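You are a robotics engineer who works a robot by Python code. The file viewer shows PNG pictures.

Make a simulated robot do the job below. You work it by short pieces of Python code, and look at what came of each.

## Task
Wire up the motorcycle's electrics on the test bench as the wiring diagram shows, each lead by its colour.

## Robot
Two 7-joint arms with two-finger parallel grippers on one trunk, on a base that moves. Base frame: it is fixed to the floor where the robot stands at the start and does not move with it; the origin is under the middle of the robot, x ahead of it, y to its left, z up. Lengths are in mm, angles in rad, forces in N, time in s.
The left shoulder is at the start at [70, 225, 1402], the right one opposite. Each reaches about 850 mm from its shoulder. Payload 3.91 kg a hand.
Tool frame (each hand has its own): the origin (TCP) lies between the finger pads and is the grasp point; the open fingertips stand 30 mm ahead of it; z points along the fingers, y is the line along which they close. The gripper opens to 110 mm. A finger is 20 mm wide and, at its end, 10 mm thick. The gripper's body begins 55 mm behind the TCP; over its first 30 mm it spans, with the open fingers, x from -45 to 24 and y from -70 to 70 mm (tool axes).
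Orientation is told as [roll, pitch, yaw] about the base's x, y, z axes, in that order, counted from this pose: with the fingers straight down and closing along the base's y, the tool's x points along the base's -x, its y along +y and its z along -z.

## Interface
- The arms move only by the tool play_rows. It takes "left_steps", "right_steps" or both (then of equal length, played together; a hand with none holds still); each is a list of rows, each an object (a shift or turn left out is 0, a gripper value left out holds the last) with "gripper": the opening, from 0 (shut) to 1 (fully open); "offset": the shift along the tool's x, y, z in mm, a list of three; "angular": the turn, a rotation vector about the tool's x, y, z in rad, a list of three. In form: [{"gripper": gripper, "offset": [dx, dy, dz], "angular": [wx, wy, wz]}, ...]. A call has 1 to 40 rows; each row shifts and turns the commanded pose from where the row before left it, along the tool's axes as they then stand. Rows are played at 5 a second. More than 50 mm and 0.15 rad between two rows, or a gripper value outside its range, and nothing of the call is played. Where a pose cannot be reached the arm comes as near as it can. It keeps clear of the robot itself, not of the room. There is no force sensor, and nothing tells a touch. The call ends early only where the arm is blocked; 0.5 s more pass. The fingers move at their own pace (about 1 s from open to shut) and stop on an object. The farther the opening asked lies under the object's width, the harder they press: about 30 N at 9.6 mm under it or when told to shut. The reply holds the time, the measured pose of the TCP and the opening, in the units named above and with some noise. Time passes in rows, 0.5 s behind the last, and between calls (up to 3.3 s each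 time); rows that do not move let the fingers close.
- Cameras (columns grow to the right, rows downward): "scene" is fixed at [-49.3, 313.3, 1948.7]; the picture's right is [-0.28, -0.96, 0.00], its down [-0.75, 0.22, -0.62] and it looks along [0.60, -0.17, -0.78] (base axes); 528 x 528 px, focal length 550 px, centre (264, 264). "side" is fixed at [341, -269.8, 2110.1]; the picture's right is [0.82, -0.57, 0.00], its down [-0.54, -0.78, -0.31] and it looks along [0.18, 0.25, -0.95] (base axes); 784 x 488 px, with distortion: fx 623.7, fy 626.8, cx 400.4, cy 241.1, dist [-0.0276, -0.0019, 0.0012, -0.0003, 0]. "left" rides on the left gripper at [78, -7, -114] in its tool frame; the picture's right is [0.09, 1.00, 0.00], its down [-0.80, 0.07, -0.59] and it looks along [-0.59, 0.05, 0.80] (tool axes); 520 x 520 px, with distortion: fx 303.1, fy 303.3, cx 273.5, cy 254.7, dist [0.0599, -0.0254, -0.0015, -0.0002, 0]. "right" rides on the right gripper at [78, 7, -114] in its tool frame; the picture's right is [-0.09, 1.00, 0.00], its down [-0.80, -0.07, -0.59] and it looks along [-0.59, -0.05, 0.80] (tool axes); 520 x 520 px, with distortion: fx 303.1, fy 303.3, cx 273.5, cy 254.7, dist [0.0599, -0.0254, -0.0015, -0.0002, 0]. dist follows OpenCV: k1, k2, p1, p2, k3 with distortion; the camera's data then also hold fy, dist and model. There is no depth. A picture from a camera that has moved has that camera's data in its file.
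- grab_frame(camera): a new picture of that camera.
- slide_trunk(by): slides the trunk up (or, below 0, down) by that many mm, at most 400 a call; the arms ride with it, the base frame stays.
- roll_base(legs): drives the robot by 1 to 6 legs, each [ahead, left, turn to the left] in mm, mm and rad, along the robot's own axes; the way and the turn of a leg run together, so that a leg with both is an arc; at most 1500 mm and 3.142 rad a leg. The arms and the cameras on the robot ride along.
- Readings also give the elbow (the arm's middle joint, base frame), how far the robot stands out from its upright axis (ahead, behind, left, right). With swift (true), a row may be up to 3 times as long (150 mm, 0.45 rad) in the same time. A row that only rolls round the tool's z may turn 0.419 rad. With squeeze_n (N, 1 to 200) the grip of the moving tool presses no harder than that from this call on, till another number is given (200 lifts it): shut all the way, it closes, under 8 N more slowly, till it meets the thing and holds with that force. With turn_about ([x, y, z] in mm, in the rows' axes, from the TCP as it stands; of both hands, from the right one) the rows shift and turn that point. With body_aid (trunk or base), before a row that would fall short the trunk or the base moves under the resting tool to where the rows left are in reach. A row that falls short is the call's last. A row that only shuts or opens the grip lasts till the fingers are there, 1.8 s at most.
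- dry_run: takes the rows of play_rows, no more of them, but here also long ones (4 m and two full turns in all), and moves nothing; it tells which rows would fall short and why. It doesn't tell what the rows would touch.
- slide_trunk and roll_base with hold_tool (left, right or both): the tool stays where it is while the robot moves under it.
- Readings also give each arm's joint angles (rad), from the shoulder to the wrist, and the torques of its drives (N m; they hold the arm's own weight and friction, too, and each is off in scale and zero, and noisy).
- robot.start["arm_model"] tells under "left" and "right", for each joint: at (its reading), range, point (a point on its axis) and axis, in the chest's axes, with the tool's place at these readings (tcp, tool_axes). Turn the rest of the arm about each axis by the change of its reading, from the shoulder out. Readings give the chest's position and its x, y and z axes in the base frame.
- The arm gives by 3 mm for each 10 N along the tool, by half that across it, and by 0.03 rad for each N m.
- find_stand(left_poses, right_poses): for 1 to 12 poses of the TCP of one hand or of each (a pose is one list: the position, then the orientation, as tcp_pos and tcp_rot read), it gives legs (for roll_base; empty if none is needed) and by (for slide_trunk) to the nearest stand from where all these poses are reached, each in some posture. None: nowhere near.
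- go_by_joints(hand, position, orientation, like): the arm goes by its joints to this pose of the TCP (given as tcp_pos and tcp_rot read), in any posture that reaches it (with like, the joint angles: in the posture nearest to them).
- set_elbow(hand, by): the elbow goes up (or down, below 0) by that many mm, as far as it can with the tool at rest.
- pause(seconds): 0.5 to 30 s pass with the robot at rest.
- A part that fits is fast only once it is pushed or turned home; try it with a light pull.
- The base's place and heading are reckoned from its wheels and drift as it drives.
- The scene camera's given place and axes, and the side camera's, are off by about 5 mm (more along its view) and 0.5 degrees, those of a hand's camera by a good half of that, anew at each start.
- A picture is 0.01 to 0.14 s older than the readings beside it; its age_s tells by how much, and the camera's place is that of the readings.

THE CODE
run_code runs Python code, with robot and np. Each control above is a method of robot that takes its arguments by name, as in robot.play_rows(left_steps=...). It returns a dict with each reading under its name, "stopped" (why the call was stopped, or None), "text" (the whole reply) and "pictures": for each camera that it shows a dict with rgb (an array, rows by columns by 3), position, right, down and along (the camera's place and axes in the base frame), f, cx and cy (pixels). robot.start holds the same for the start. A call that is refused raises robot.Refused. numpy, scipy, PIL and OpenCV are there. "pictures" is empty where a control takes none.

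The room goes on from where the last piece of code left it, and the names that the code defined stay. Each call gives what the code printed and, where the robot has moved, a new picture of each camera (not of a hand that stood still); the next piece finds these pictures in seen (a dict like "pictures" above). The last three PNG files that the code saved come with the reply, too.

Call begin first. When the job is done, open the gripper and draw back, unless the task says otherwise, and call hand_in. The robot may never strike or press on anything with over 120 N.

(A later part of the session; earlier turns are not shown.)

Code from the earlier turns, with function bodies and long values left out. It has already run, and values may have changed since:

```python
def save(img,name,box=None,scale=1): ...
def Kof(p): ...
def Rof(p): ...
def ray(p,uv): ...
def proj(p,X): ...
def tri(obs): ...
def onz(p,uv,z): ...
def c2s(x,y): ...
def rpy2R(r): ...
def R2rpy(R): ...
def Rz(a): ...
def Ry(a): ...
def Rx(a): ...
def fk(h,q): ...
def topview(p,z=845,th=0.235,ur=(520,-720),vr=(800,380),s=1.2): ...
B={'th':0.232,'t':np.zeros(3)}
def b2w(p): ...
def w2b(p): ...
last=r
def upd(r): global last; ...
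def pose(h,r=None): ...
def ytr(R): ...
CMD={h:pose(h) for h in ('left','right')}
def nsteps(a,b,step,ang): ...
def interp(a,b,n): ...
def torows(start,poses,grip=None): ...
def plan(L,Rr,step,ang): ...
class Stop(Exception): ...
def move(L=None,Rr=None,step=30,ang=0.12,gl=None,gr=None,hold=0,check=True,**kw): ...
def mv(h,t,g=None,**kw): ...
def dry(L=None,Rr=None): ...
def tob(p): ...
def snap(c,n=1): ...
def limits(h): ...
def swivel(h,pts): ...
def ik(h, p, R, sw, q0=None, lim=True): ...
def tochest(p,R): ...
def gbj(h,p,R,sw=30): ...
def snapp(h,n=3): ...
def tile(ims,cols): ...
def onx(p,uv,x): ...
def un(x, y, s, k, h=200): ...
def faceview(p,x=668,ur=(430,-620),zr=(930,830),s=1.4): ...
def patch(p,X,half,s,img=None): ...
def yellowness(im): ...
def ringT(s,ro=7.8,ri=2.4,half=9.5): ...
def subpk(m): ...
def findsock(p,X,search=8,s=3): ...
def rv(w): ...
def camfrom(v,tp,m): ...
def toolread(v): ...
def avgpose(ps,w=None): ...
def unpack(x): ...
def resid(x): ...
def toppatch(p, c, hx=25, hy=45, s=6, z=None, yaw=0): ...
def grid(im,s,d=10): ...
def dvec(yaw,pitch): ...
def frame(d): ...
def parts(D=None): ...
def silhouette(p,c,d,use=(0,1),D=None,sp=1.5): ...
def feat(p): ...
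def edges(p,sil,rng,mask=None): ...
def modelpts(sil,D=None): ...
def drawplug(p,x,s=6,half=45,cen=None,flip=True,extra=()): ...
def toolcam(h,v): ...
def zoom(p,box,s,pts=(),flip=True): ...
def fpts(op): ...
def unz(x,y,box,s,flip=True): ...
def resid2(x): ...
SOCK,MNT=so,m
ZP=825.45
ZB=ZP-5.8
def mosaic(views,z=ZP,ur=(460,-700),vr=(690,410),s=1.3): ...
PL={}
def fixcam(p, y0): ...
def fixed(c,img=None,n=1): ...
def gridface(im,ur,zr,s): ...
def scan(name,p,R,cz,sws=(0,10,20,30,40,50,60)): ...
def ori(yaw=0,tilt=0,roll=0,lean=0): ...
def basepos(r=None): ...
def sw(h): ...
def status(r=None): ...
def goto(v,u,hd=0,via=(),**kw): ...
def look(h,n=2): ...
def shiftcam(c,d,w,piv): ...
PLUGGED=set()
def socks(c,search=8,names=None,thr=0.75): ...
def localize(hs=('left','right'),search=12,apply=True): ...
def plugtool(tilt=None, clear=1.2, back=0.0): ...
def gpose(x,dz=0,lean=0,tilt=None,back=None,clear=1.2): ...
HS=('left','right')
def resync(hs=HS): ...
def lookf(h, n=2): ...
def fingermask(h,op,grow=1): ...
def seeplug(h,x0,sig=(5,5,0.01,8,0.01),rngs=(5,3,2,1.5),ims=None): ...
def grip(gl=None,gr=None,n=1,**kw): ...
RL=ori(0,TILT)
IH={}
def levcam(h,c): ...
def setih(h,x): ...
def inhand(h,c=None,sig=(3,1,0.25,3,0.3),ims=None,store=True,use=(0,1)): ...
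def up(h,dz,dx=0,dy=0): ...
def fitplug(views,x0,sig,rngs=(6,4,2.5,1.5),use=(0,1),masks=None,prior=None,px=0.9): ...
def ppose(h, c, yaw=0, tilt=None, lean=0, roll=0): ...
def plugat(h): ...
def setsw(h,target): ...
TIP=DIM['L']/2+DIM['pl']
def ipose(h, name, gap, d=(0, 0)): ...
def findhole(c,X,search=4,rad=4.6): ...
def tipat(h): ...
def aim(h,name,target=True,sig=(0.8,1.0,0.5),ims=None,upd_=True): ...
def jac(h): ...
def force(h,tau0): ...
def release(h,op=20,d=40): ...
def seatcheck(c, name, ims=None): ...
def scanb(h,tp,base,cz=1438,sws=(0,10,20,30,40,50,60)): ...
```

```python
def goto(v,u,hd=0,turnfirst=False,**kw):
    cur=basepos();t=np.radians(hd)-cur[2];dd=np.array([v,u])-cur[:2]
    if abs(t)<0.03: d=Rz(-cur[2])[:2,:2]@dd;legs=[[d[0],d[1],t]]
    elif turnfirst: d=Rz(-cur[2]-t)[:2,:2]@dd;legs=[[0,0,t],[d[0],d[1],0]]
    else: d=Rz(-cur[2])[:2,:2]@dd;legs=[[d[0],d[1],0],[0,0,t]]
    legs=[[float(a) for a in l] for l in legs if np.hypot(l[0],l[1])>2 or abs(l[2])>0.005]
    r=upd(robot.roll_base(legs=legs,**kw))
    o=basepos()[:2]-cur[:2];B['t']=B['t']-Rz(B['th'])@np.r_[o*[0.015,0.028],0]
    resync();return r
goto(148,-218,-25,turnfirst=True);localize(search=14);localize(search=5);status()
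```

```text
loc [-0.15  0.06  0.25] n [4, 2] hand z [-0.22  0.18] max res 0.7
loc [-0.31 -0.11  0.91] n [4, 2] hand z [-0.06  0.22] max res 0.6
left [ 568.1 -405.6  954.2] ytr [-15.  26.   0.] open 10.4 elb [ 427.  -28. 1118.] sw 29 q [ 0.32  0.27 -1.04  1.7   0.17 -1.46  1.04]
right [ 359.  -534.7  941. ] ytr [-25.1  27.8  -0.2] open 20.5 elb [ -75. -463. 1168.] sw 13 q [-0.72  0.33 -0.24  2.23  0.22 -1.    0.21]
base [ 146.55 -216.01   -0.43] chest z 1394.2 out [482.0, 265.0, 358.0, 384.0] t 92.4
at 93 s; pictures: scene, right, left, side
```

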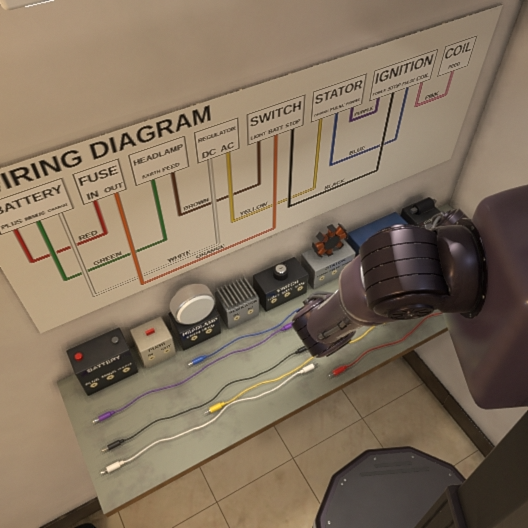

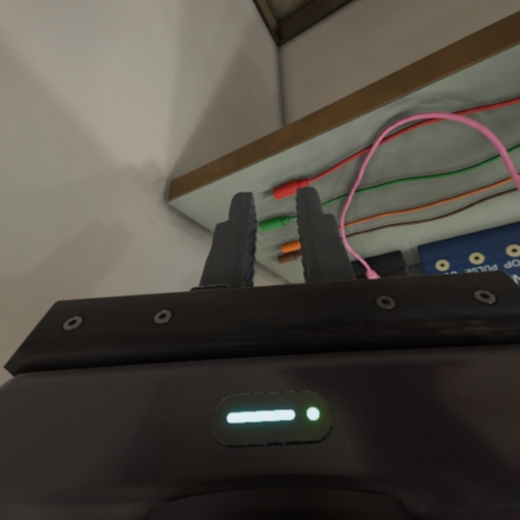

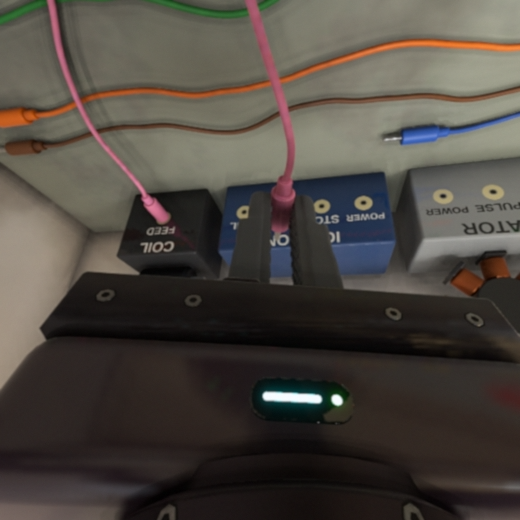

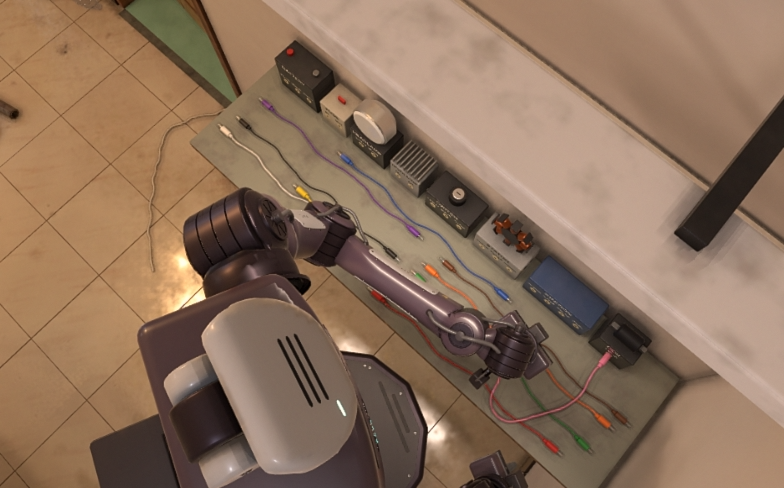

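```python
def approach(h,name,ims=None):
    inhand(h,sig=(1,0.5,0.2,0.4,0.2))
    aim(h,name,sig=(1.2,1.5,0.7),ims=ims)
    mv(h,ipose(h,name,11),step=5,hold=2);aim(h,name,ims=ims)
    mv(h,ipose(h,name,8),step=3,hold=2);aim(h,name,sig=(.5,.8,.4))
    mv(h,ipose(h,name,3),step=3,hold=2);aim(h,name,target=False,sig=(.4,.5,.3),ims=ims)
h='left';name='IG_COIL';IH[h][3]=0
mv(h,[ppose(h,[610,-455,895],0,tilt=21),ipose(h,name,20)],step=15,hold=2);status()
ims=[];approach(h,name,ims);save(np.hstack(ims),'a.png')
```

```text
left [ 620.5 -463.9  882.7] ytr [-0.3 19.9  0.1] open 10.4 elb [ 421. -134. 1134.] sw 19 q [ 0.44 -0.08 -0.87  1.06  0.18 -1.3   1.1 ]
right [ 357.5 -535.6  940.9] ytr [-25.1  27.8  -0.2] open 20.5 elb [ -79. -462. 1167.] sw 13 q [-0.72  0.33 -0.24  2.23  0.22 -1.    0.21]
base [ 146.45 -215.99   -0.43] chest z 1396.3 out [558.0, 265.0, 286.0, 385.0] t 95.2
left inhand [  8.48   0.2  -27.06   0.18  -0.03] res 0.42 n 69 chg [-0.11  0.06  0.01  0.18  0.01]
left IG_COIL corr [-0.86 -1.56  0.96] read [-1.43 -0.32  0.84] n 3 hole 0.91 maxres 1.4 tip-sock [-20.99  -1.53   0.94]
left IG_COIL corr [-0.08  0.05 -0.26] read [-0.47  0.82 -0.39] n 2 hole 0.73 maxres 0.5 tip-sock [-11.12   0.    -0.3 ]
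left IG_COIL corr [-0.14  0.01 -0.12] read [-0.84  0.27  0.12] n 2 hole 0.79 maxres 0.3 tip-sock [-8.18 -0.02 -0.17]
left IG_COIL corr [ 0.21 -0.53  0.01] read [-1.04 -0.61  0.11] n 2 hole None maxres 1.1 tip-sock [-2.68 -0.63  0.16]
at 98 s; pictures: scene, left, side, a.png
```

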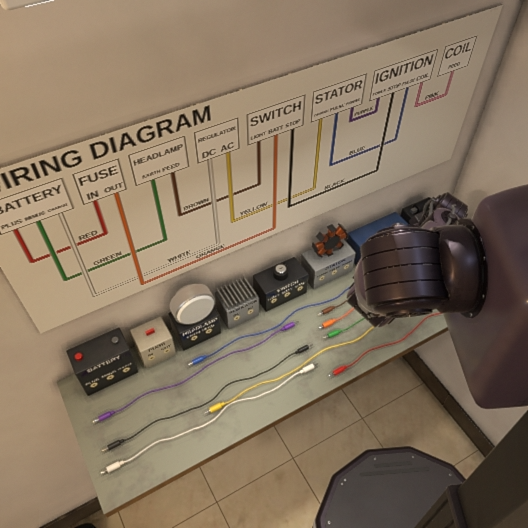

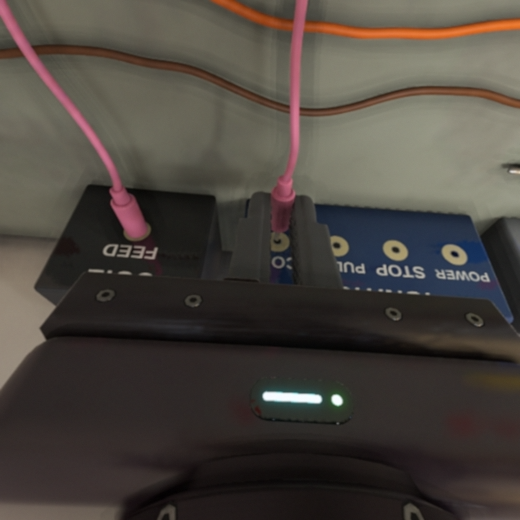

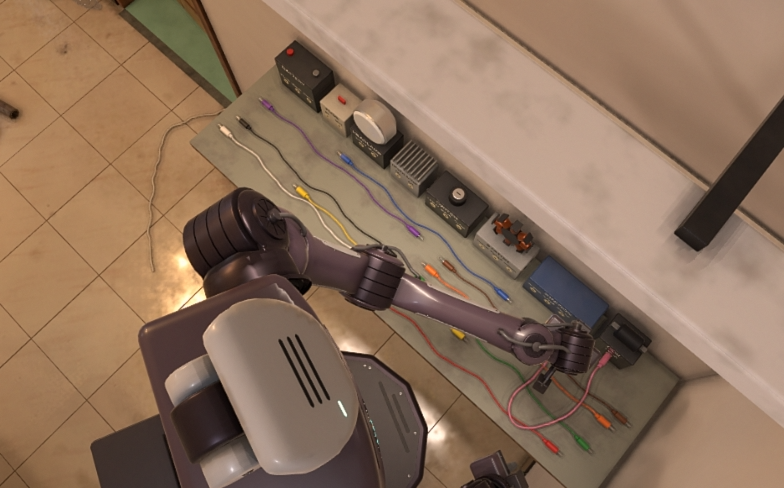

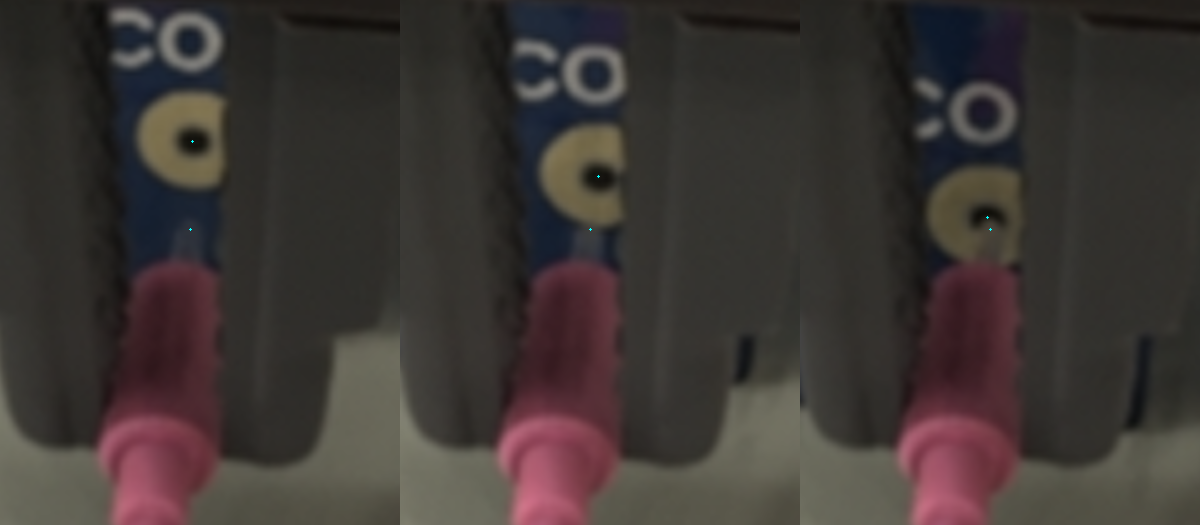

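```python
_fh=findhole
def findhole(c,X,search=4,rad=3.8): return _fh(c,X,search,rad)
def depthread(h,name):
    c=look(h,2);p,R=c['tp'];return c,(p+R@RL.T@(IH[h][:3]+TIP*dvec(*IH[h][3:5]))-SOCK[name])
def push(h,name,ims=None):
    tau0=np.array(last[h+'_joint torques']);c,t=depthread(h,name);off=t-(tipat(h)-SOCK[name])
    def stp(gap,step):
        move_quiet(h,ipose(h,name,gap),step)
        c,t=depthread(h,name);t=t-off*0.6;F=force(h,tau0)
        xx,e,n=fitplug([levcam(h,c)],IH[h],(3,1,0.25,1,0.3),rngs=(3,2,1.5));slip=xx[0]-IH[h][0]
        print(' gap %.1f depth %.1f side %s F %s slip %.1f'%(gap,t[0]+slip,t[1:].round(1),F.round(1),slip))
        return c,t[0]+slip,F,slip
    c,d,F,slip=stp(-0.5,2)
    c,d,F,slip=stp(-6,1.5)
    if d<2.6 or abs(slip)>1.2:
        print('NOT ENTERED');
        if ims is not None: ims.append(zoom(c,(235,180,315,285),5))
        move_quiet(h,ipose(h,name,4),3);return False
    c,d,F,slip=stp(-13,1.5)
    if abs(slip)>1.5: print('SLIP');return False
    c,d,F,slip=stp(-19,1.5);gap=-19
    for i in range(4):
        d0=d;gap-=2;c,d,F,slip=stp(gap,1)
        if abs(slip)>2: print('SLIP');break
        if d>12.6 and F[0]>17 and d-d0<0.9 and gap<=-21: break
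    if ims is not None: ims.append(zoom(c,(235,180,315,285),5))
    ok=d>12.5
    c,d,F,slip=stp(-13.6+min(slip,0),2.5)
    return ok
def move_quiet(h,t,step):
    out=plan(t if h=='left' else None,t if h=='right' else None,step,0.05)[h];out+=[out[-1]]
    r=upd(robot.play_rows(**{h+'_steps':torows(CMD[h],out)}));CMD[h]=out[-1]
    if r.get('stopped') or 'out of reach' in r['text']: print(r['text']);raise Stop()
ims=[];ok=push('left','IG_COIL',ims);print(ok)
if ok:
    release('left',20,45);PLUGGED.add('IG_COIL');c=look('left',3);seatcheck(c,'IG_COIL',ims);seatcheck(c,'COIL_FEED',ims)
def hcat(ims):
    H=max(i.shape[0] for i in ims);return np.hstack([np.pad(i,((0,H-i.shape[0]),(0,0),(0,0))) for i in ims])
save(hcat(ims),'a.png')
```

```text
gap -0.5 depth -0.0 side [2.1 0.6] F [ 1.1 -1.8 -0.6] slip -0.2
 gap -6.0 depth 3.9 side [0.6 0.3] F [ 4.8 -0.4 -0.7] slip -0.3
 gap -13.0 depth 8.0 side [ 1.2 -0.1] F [10.1 -2.2 -3.8] slip -0.4
 gap -19.0 depth 13.3 side [ 0.6 -0.2] F [12.2 -2.4 -2. ] slip -0.7
 gap -21.0 depth 13.3 side [ 0.5 -0.1] F [16.3 -3.6 -3.9] slip -0.7
 gap -23.0 depth 13.4 side [0.4 0.6] F [18.8 -2.1 -1.5] slip -0.7
 gap -14.3 depth 13.2 side [0.7 0.6] F [2.5 1.6 0.7] slip -0.7
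True
open 20.2 20.5
IG_COIL body gap 0.58 dy 0.21 [ 0.07 -0.  ] res 0.43 61 3
COIL_FEED body gap 0.59 dy -0.20 [-0.22 -0.01] res 0.53 70 3
at 108 s; pictures: scene, left, side, a.png
```

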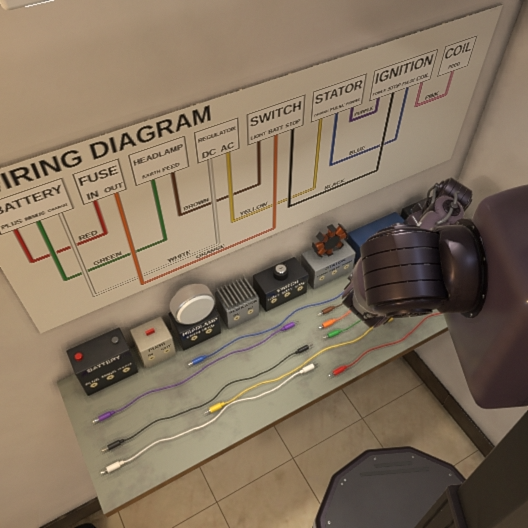

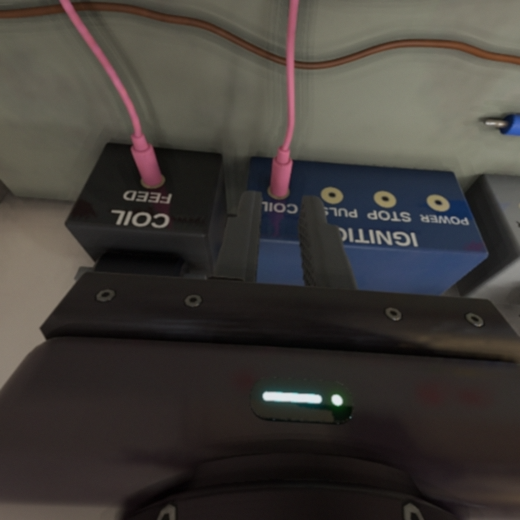

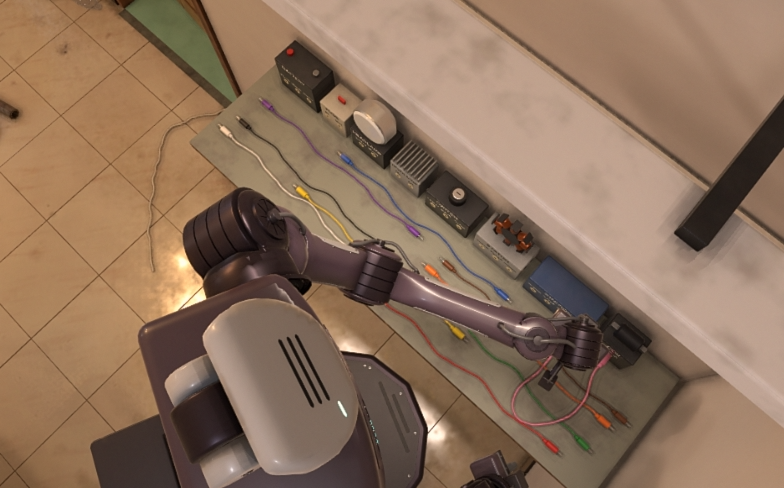

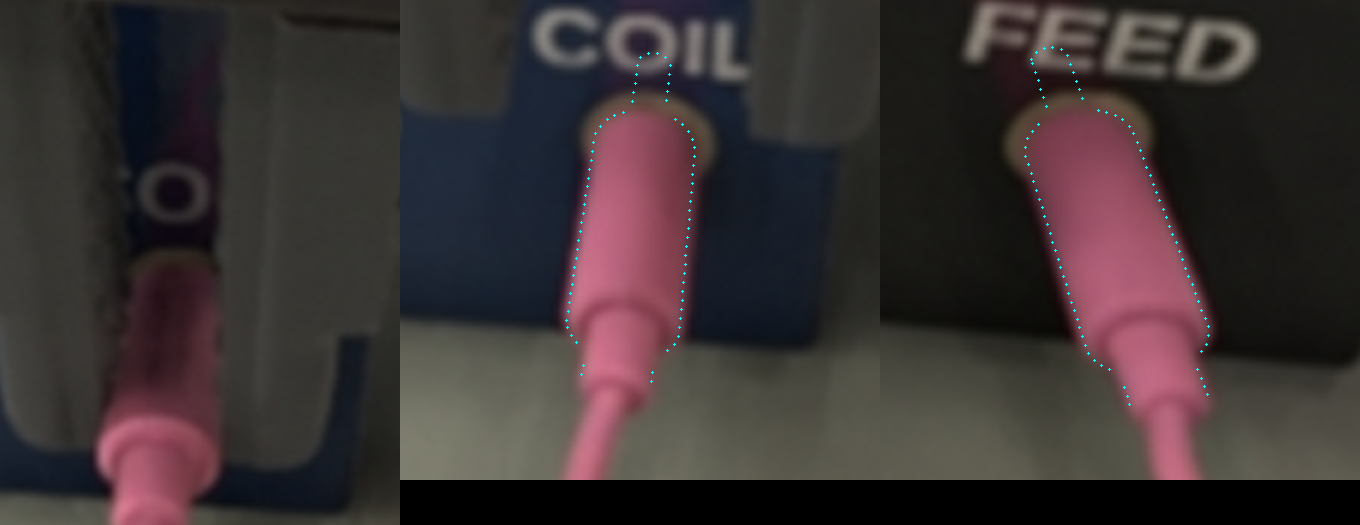

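```python
def rel(p,R):
    b=basepos();Rb=Rz(b[2]);return (np.array([b[0],b[1],0])+Rb@np.array(p,float),Rb@R)
move(L=[([600,-440,950],ori(-5,24)),rel([460,60,935],ori(15,26))],step=25);status()
r=upd(robot.slide_trunk(by=44));resync()
goto(110,-200,0);status()
move(L=rel([450,200,955],ori(15,25)),Rr=rel([450,-200,955],ori(-15,25)));status()
goto(50,-64,0);localize(search=14);status()
save(mosaic([fixed('side')]),'a.png')
```

```text
left [ 588.1 -355.9  936.1] ytr [-9.9 26.   0.1] open 20.2 elb [ 414.    7. 1120.] sw 30 q [ 0.23  0.36 -0.97  1.74  0.23 -1.41  1.02]
right [ 357.6 -533.7  941.5] ytr [-25.   27.9  -0.1] open 20.5 elb [ -76. -463. 1165.] sw 13 q [-0.72  0.33 -0.24  2.23  0.22 -1.    0.21]
base [ 146.45 -215.99   -0.43] chest z 1396.1 out [481.0, 265.0, 389.0, 384.0] t 110.4
left [ 569.  -141.1  979.2] ytr [15.3 26.   0.2] open 20.2 elb [ 262.  120. 1165.] sw 31 q [ 0.24  0.37 -0.96  1.74  0.17 -1.41  1.07]
right [ 438.4 -401.1  984.9] ytr [ 0.1 27.9 -0.1] open 20.5 elb [  11. -518. 1212.] sw 13 q [-0.72  0.33 -0.24  2.23  0.22 -1.    0.21]
base [ 118.39 -201.36    0.01] chest z 1439.2 out [481.0, 265.0, 391.0, 385.0] t 113.9
left [567.7   4.6 954.4] ytr [15.8 25.   0.1] open 20.2 elb [ 167.  144. 1163.] sw 28 q [-0.12  0.43 -0.41  1.83 -0.07 -1.21  0.89]
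right [ 570.2 -396.   954.7] ytr [-14.4  25.   -0.2] open 20.5 elb [ 150. -478. 1147.] sw 11 q [-0.19  0.2  -0.34  1.81  0.39 -1.19  0.26]
base [ 118.51 -201.29    0.01] chest z 1439.9 out [480.0, 265.0, 418.0, 342.0] t 116.1
loc [ 0.3  -4.3  -7.76] n [7, 4] hand z [0.26 1.04] max res 1.7
left [502.5 136.3 954.5] ytr [14.8 25.   0.1] open 20.2 elb [ 104.  278. 1165.] sw 28 q [-0.12  0.43 -0.41  1.82 -0.07 -1.21  0.89]
right [ 499.3 -262.1  955.3] ytr [-15.3  25.   -0.3] open 20.5 elb [  77. -341. 1145.] sw 11 q [-0.19  0.2  -0.34  1.81  0.39 -1.19  0.26]
base [ 47.91 -60.56  -0.01] chest z 1439.3 out [479.0, 265.0, 419.0, 341.0] t 118.1
at 118 s; pictures: scene, right, left, side, a.png
```

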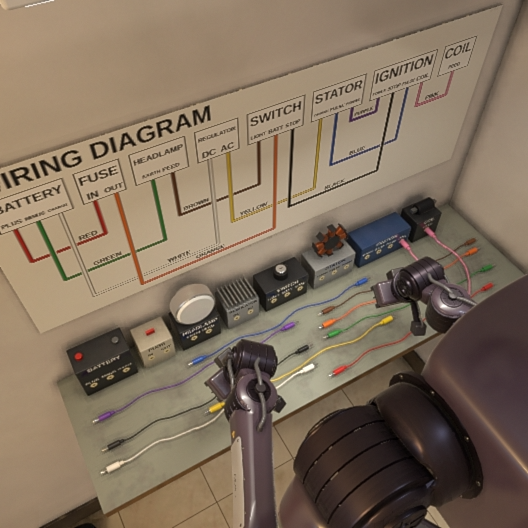

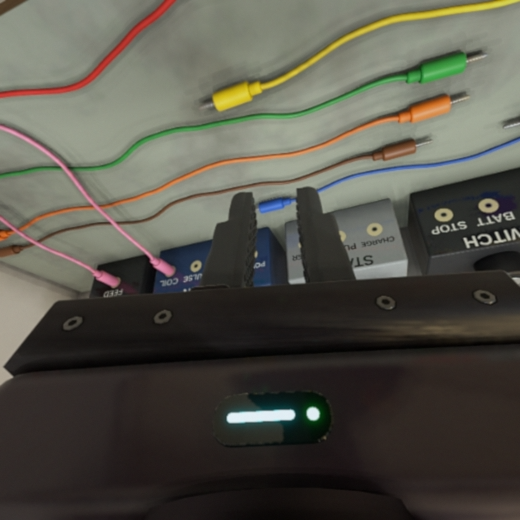

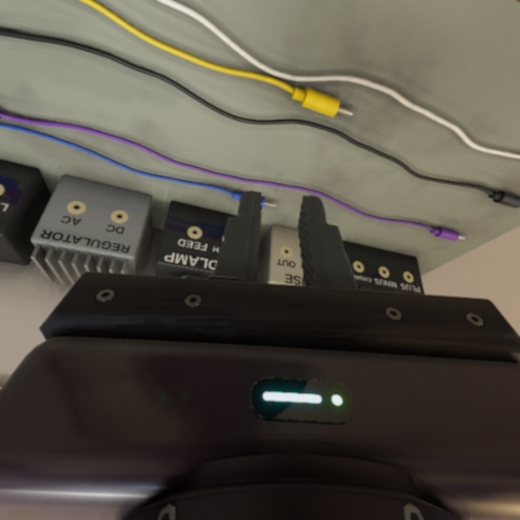

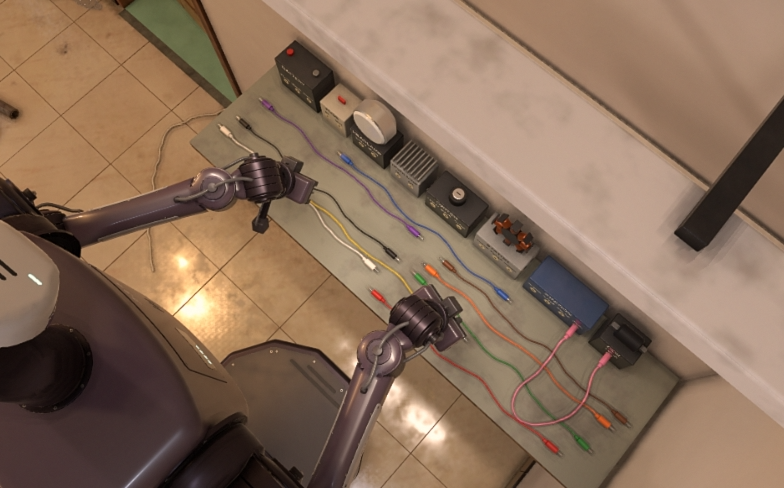

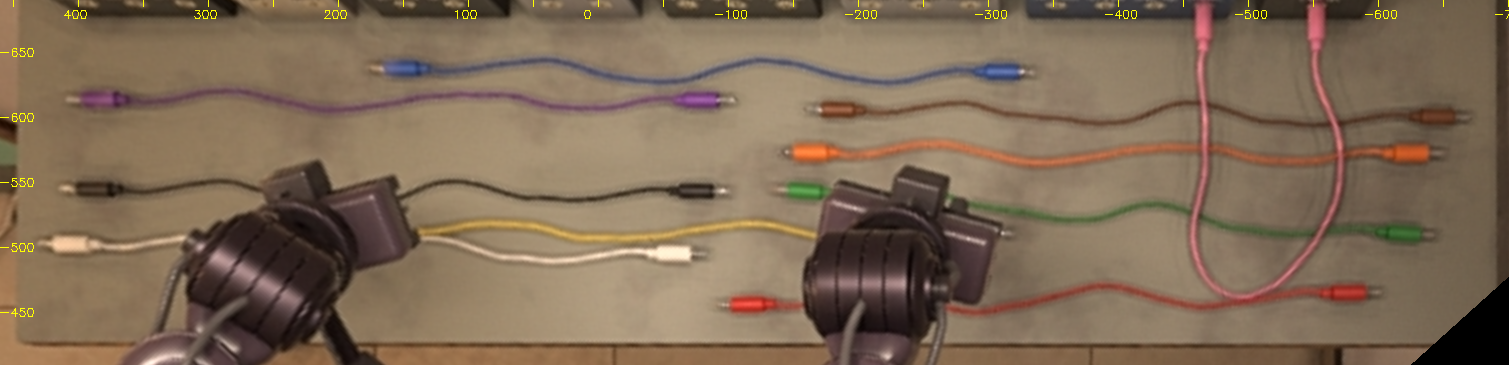

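```python
def hover(X,dz=35,op=20):
    wp=[[],[]]
    for k,h in enumerate(HS):
        sg=1-2*k
        wp[k]=[(np.array([X[k][0]-30,X[k][1]-sg*12,915.]),ori(sg*45,22,0,12)),gpose(X[k],dz,8)]
    move(L=wp[0],Rr=wp[1],gl=op,gr=op,hold=2)
def sideview(c,x,s=6):
    return grid(toppatch(c,[x[0],x[1],ZB+2],hx=45,hy=35,s=s,yaw=x[3]),s,5)
X=[PL['yellow',0],PL['yellow',1]]
hover(X,30,16);status()
X=[seeplug(h,X[k]) for k,h in enumerate(HS)]
save(np.hstack([sideview(look(h),X[k]) for k,h in enumerate(HS)]),'a.png')
```

```text
left [511.5 154.5 881.8] ytr [89.1 20.  -7.9] open 16.2 elb [ 170.  203. 1143.] sw 17 q [ 0.11  0.18 -0.57  1.33  0.75 -1.34  1.41]
right [ 508.4 -285.8  882.6] ytr [-90.   19.8   8. ] open 15.3 elb [ 169. -245. 1149.] sw -11 q [ 0.11 -0.12 -0.28  1.24  1.13 -1.06  0.79]
base [ 47.89 -60.66  -0.01] chest z 1440.3 out [512.0, 265.0, 343.0, 286.0] t 121.3
left plug [513.14 167.28 825.45  89.84  -0.  ] res 0.09 n 68 moved [-1.57  0.27  0.47]
right plug [ 510.99 -293.32  825.45  -90.37   -0.  ] res 0.11 n 75 moved [-0.7  1.3 -0.2]
at 121 s; pictures: scene, right, left, side, a.png
```

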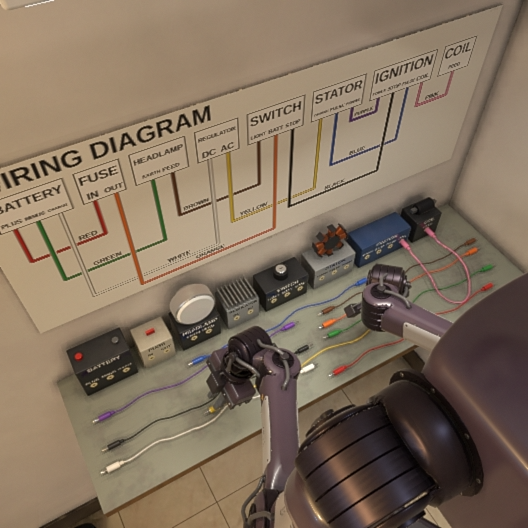

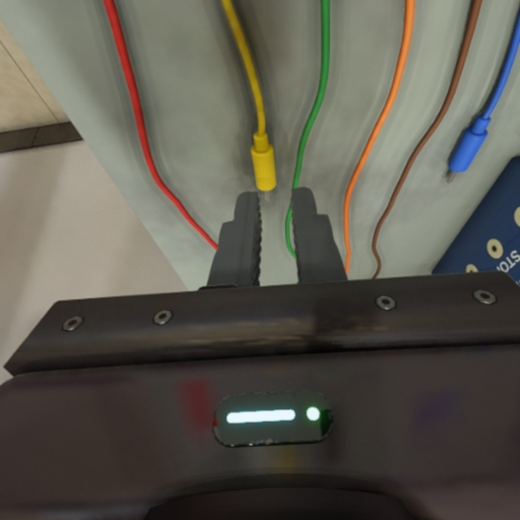

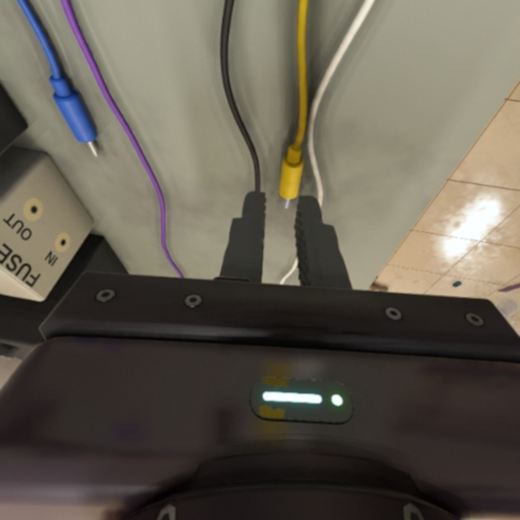

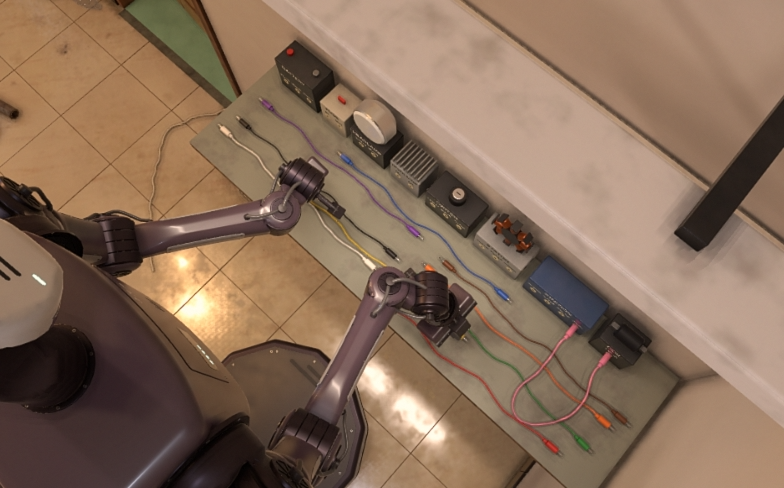

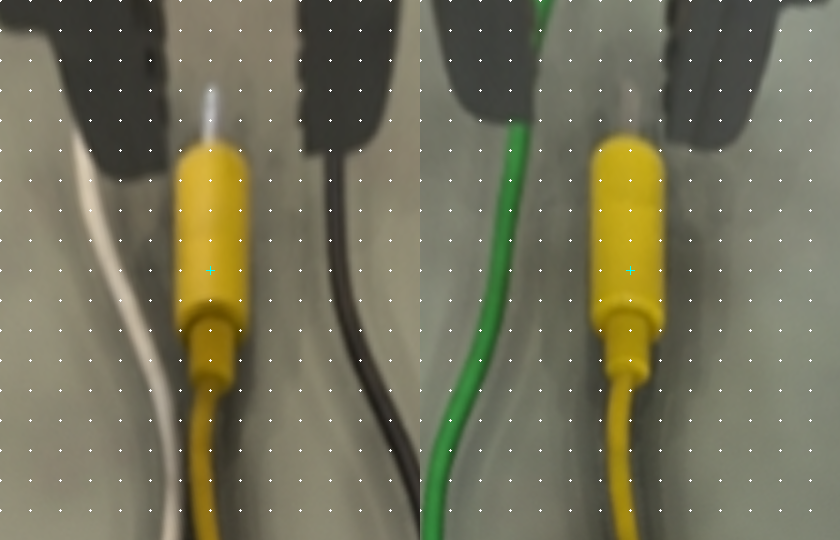

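```python
def take(hs,X,ims=None,back=None,close=True):
    X=dict(X)
    def mm(dz,step):
        move(L=gpose(X['left'],dz,back=back) if 'left' in hs else None,Rr=gpose(X['right'],dz,back=back) if 'right' in hs else None,step=step,hold=2)
    mm(8,12)
    for h in hs: X[h]=seeplug(h,X[h],rngs=(4,2.5,1.5))
    mm(0,4)
    for h in hs:
        X[h]=seeplug(h,X[h],rngs=(3,2,1.5));setih(h,X[h]);p,R=CMD[h]
        print('  corner above bench %.1f'%((p+R@[9.5,0,30])[2]-ZB),'IH',IH[h])
    if not close: return X
    grip(0 if 'left' in hs else None,0 if 'right' in hs else None,n=2)
    for h in hs:
        IH[h][1]=0;IH[h][3]=0;inhand(h,sig=(1.5,0.5,0.25,1,0.3),ims=ims)
    return X
ims=[]
take(['right'],{'right':X[1]},ims)
pc=plugat('right')
dry(Rr=ppose('right',[505,pc[1]-115,829],-90))
move(Rr=[ppose('right',pc+[0,-3,4],-90),ppose('right',[503,pc[1]-115,829],-90)],L=gpose([515,52,ZP,90,0],30,8),step=10,hold=2);status()
save(hcat(ims+[sideview(look('left'),[515,52,ZP,90,0])]),'a.png')
```

```text
right plug [ 510.64 -293.85  825.45  -90.44   -0.  ] res 0.30 n 74 moved [-0.35 -0.52 -0.07]
right plug [ 511.21 -294.3   825.45  -90.46   -0.  ] res 0.27 n 74 moved [ 0.57 -0.45 -0.02]
  corner above bench 1.4 IH [ 10.06   0.49 -27.01  -0.01  -0.06]
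open 16.2 10.3
right inhand [ 10.03  -0.11 -27.09  -0.28  -0.09] res 0.32 n 74 chg [-0.03 -0.11 -0.08 -0.28 -0.03]
every row is in reach
left [512.4  41.7 883.6] ytr [89.9 20.  -7.9] open 16.2 elb [ 210.  158. 1155.] sw 14 q [ 0.26  0.04 -0.84  1.15  0.85 -1.41  1.56]
right [ 502.3 -399.2  856.5] ytr [-89.9  19.8   0.1] open 10.3 elb [ 188. -282. 1147.] sw -5 q [ 0.17 -0.01 -0.04  1.11  0.94 -1.12  0.71]
base [ 47.98 -60.68  -0.01] chest z 1438.9 out [515.0, 265.0, 299.0, 355.0] t 131.7
at 132 s; pictures: scene, right, left, side, a.png
```

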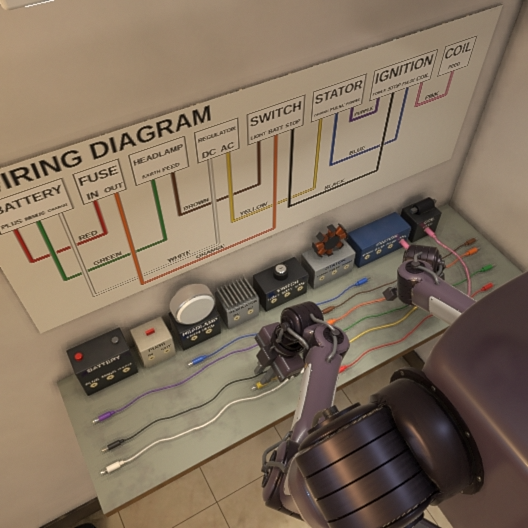

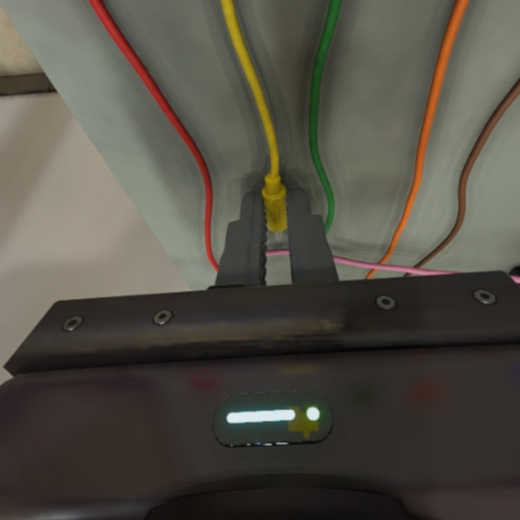

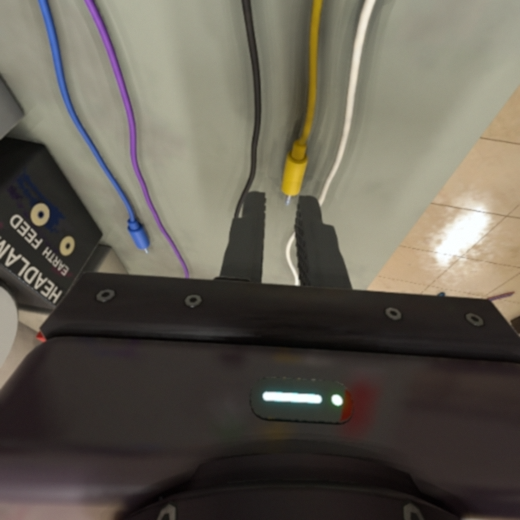

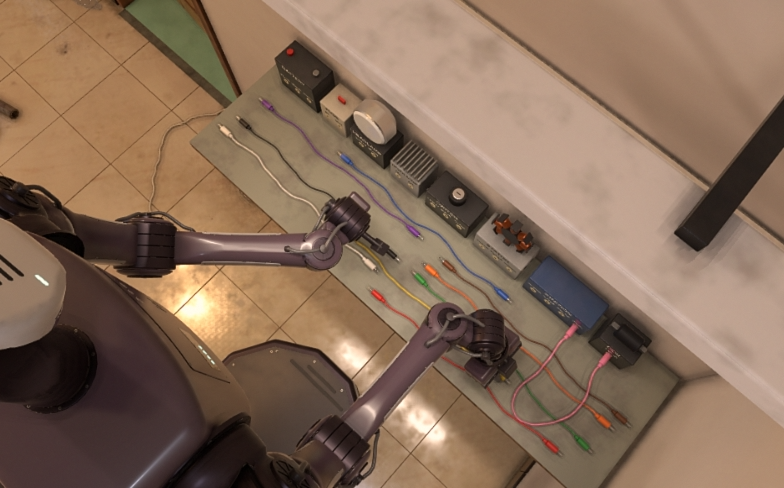

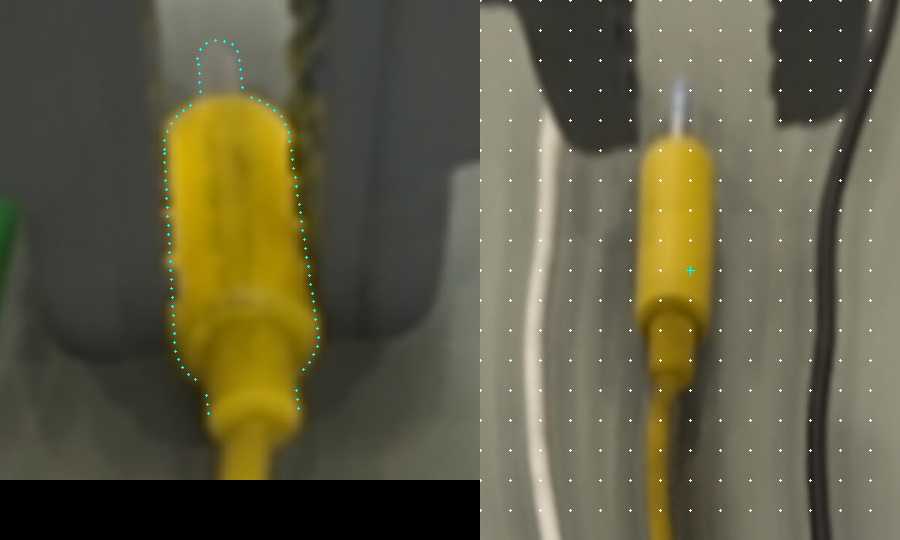

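```python
ims=[]
xl=seeplug('left',np.array([512.5,53,ZP,88,0]))
take(['left'],{'left':xl},ims)
a,b=plugat('left'),plugat('right');print(a,b,np.linalg.norm(a-b))
move(L=ppose('left',a+[0,-2,45],88,lean=10),Rr=ppose('right',b+[0,2,45],-90,lean=10),step=12)
move(L=ppose('left',[508,163,912],70,lean=15),Rr=ppose('right',[508,-285,912],-70,lean=15),step=20);status()
goto(-5,182,0);status()
save(mosaic([fixed('side')]),'a.png')
```

```text
left plug [512.05  51.33 825.45  88.26  -0.  ] res 0.12 n 70 moved [-0.45 -1.67  0.26]
left plug [512.2   52.   825.45  88.15  -0.  ] res 0.17 n 69 moved [ 0.15  0.66 -0.11]
left plug [512.85  51.47 825.45  87.94  -0.  ] res 0.23 n 68 moved [ 0.65 -0.53 -0.22]
  corner above bench 1.1 IH [  9.2   -0.78 -26.73  -0.19   0.02]
open 10.3 10.3
left inhand [  9.23   0.13 -26.77   0.21  -0.01] res 0.26 n 66 chg [ 0.03  0.13 -0.04  0.21 -0.02]
[511.95  51.52 825.41] [ 503.   -409.27  829.  ] 460.8906617908455
left [497.8 154.9 937.6] ytr [ 69.5  25.4 -14.2] open 10.4 elb [ 141.  272. 1164.] sw 31 q [ 0.02  0.43 -0.73  1.68  0.74 -1.3   1.33]
right [ 496.9 -274.3  938.3] ytr [-69.2  24.9  13.9] open 10.3 elb [ 108. -270. 1139.] sw -5 q [-0.09 -0.03 -0.39  1.61  1.1  -1.01  0.54]
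base [ 47.98 -60.68  -0.01] chest z 1440.6 out [488.0, 265.0, 416.0, 283.0] t 138.5
left [440.  409.1 936.5] ytr [ 70.3  25.2 -14.2] open 10.4 elb [  81.  521. 1161.] sw 30 q [ 0.01  0.43 -0.72  1.68  0.74 -1.3   1.33]
right [444.6 -22.2 937.7] ytr [-68.4  24.9  13.9] open 10.3 elb [  56.  -25. 1140.] sw -4 q [-0.09 -0.02 -0.39  1.61  1.1  -1.01  0.54]
base [-10.3 186.3   0. ] chest z 1440.4 out [488.0, 265.0, 417.0, 282.0] t 140.9
at 141 s; pictures: scene, right, left, side, a.png
```

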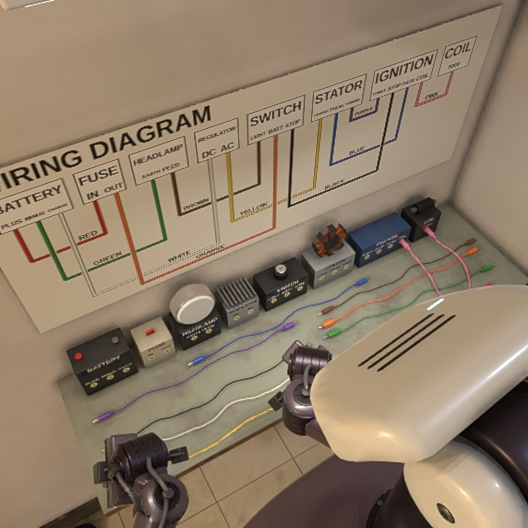

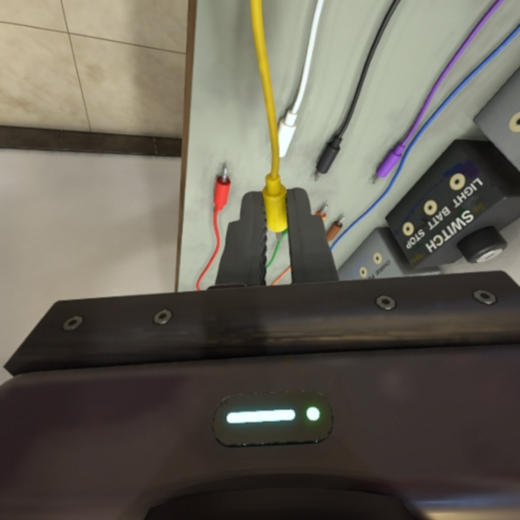

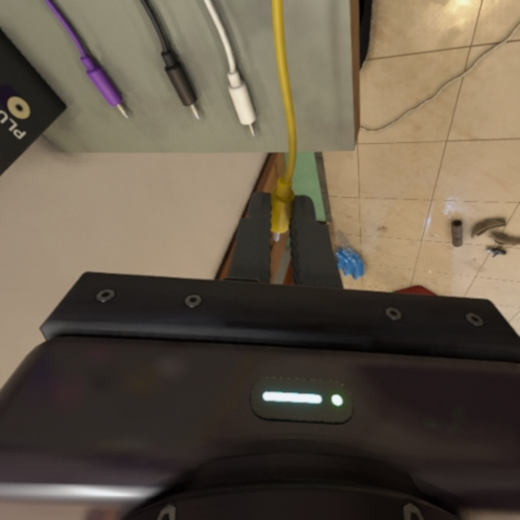

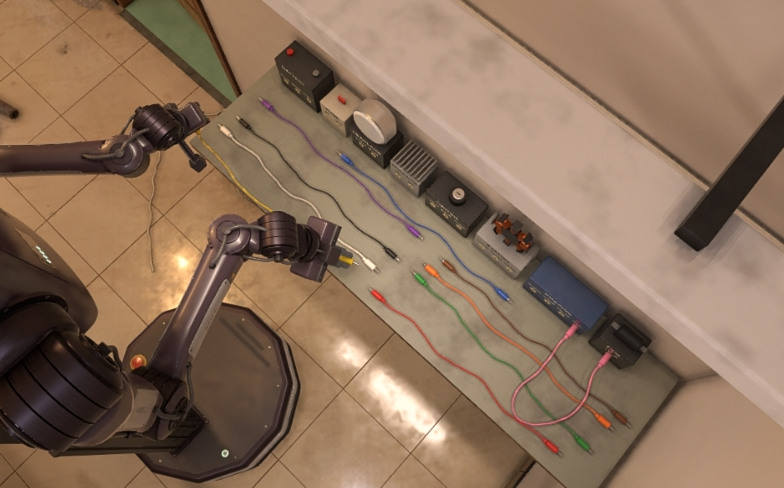

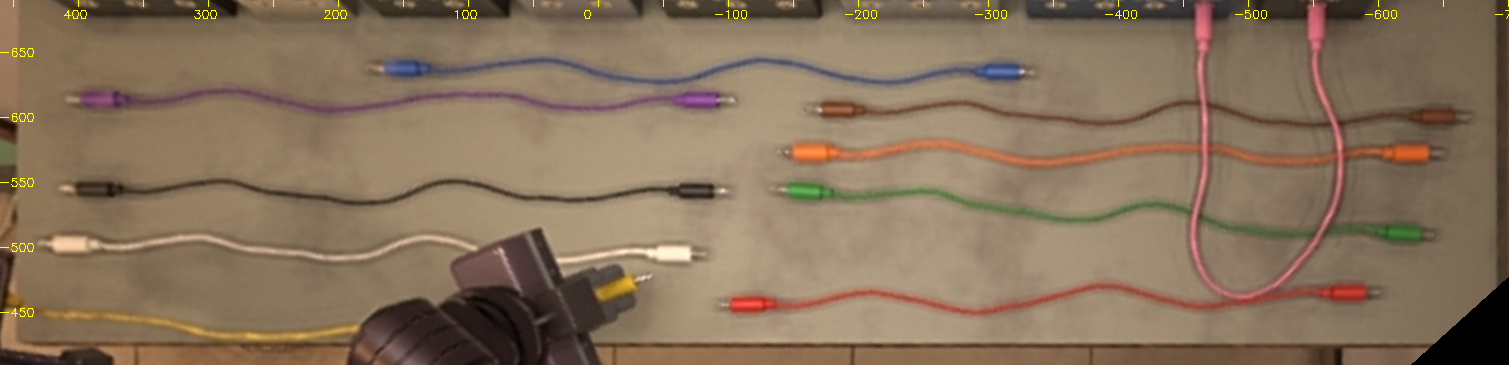

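```python
localize(search=10)
move(L=ppose('left',[457,411,880],90,lean=10),Rr=ppose('right',[457,-47,880],-90,lean=10),step=15,hold=1)
for k,h in enumerate(HS):
    xx=seeplug(h,np.array([502.5,405,ZP,90,0]) if k==0 else np.array([494.5,-58,ZP,-90,0]),rngs=(7,5,3,2))
move(L=ppose('left',[456,412,835],90),Rr=ppose('right',[456,-48,835],-90),step=10,hold=2);status()
for h in HS: lookf(h)
save(mosaic([fixed('side')]),'a.png')
```

```text
loc [ 0.5  -5.2  -1.79] n [0, 5] hand z [-0.    0.79] max res 1.3
left plug [501.64 403.66 825.45  88.78  -0.  ] res 0.08 n 74 moved [-0.86 -1.34 -1.22]
right plug [495.23 -58.81 825.45 -90.82  -0.  ] res 0.34 n 69 moved [ 0.73 -0.81 -0.82]
left [456.5 401.  861.5] ytr [90.  20.1 -0.1] open 10.4 elb [ 139.  433. 1150.] sw 14 q [ 0.2   0.12 -0.53  1.16  0.67 -1.4   1.41]
right [456.5 -39.5 862.2] ytr [-90.2  20.2   0.2] open 10.3 elb [ 149.   -2. 1157.] sw -12 q [ 0.23 -0.13 -0.27  1.02  1.15 -1.13  0.78]
base [ -9.81 181.91   0.  ] chest z 1440.3 out [520.0, 265.0, 325.0, 286.0] t 144.8
at 145 s; pictures: scene, right, left, side, a.png
```

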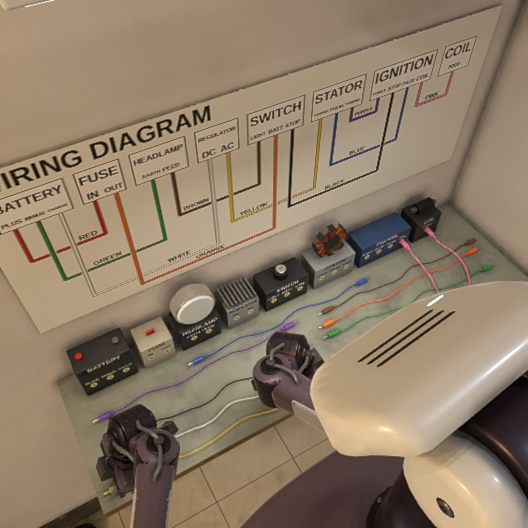

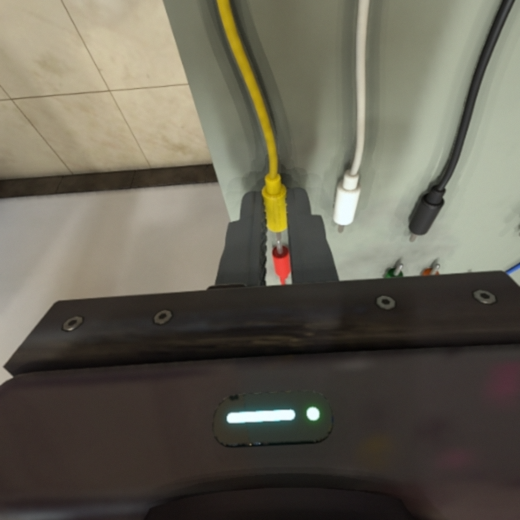

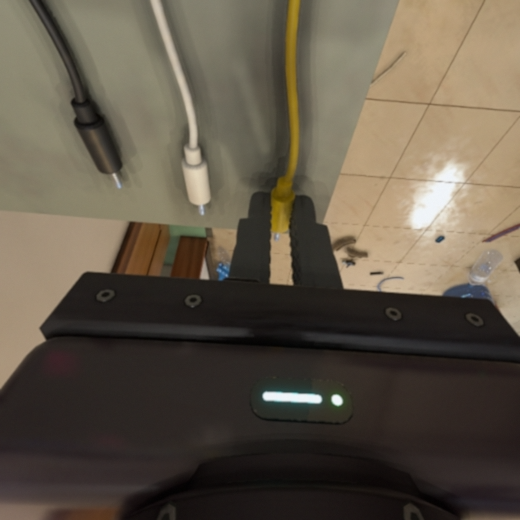

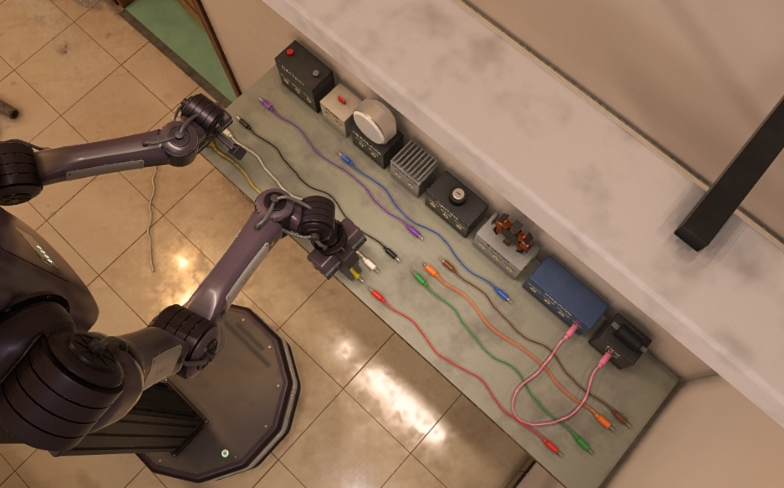

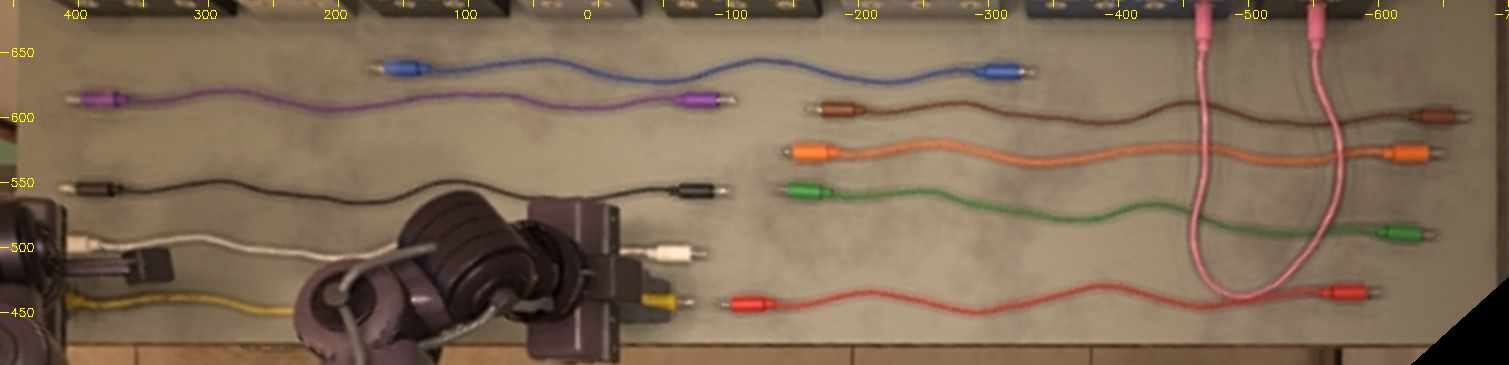

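```python
move(L=ppose('left',[456,412,ZP+0.1],90),Rr=ppose('right',[456,-48,ZP+0.1],-90),step=3,hold=2)
grip(18,18,n=3)
move(L=gpose([456,412,ZP,90,0],15),Rr=gpose([456,-48,ZP,-90,0],15),step=8)
move(L=gpose([456,412,ZP,90,0],40,8),Rr=gpose([456,-48,ZP,-90,0],40,8),step=12,hold=1)
PL['yellow',0]=seeplug('left',np.array([456,412,ZP,90,0]));PL['yellow',1]=seeplug('right',np.array([456,-48,ZP,-90,0]))
def home(z=955,lat=200,ahead=450):
    move(L=[rel([ahead,lat+15,z-35],ori(45,22,0,12)),rel([ahead,lat,z],ori(15,25))] if abs(ytr(CMD['left'][1])[0])>50 else rel([ahead,lat,z],ori(15,25)),
         Rr=[rel([ahead,-lat-15,z-35],ori(-45,22,0,12)),rel([ahead,-lat,z],ori(-15,25))] if abs(ytr(CMD['right'][1])[0])>50 else rel([ahead,-lat,z],ori(-15,25)))
home();status()
setsw('right',24)
goto(145,151,0);localize(search=12);status()
save(mosaic([fixed('side')]),'a.png')
```

```text
open 18.2 18.3
left plug [454.73 411.74 825.45  90.75  -0.  ] res 0.13 n 71 moved [-1.27 -0.26  0.75]
right plug [455.32 -49.88 825.45 -88.24  -0.  ] res 0.14 n 73 moved [-0.68 -1.88  1.76]
left [440.7 382.  955.4] ytr [15. 25.  0.] open 18.2 elb [  42.  522. 1165.] sw 27 q [-0.14  0.43 -0.41  1.84 -0.04 -1.21  0.85]
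right [440.3 -16.9 954.2] ytr [-15.   25.   -0.1] open 18.3 elb [  16.  -97. 1146.] sw 10 q [-0.21  0.2  -0.34  1.83  0.42 -1.18  0.24]
base [ -9.81 181.91   0.  ] chest z 1439.7 out [473.0, 265.0, 418.0, 341.0] t 152.7
setsw right dz 13.1 [-0.16  0.39 -0.41  1.85  0.07 -1.21  0.72] 0.0 0.67
 now 21 [473.0, 265.0, 417.0, 391.0]
loc [ 2.23  0.67 -0.84] n [5, 8] hand z [-0.29 -0.44] max res 1.2
left [597.2 350.3 955.3] ytr [15.2 24.8  0. ] open 18.2 elb [ 197.  492. 1164.] sw 28 q [-0.15  0.43 -0.41  1.84 -0.04 -1.21  0.85]
right [594.7 -49.  955.3] ytr [-14.9  25.   -0.1] open 18.3 elb [ 185. -170. 1157.] sw 21 q [-0.18  0.34 -0.39  1.84  0.17 -1.21  0.59]
base [148.76 150.43   0.  ] chest z 1441.8 out [473.0, 265.0, 418.0, 390.0] t 155.7
at 156 s; pictures: scene, right, left, side, a.png
```

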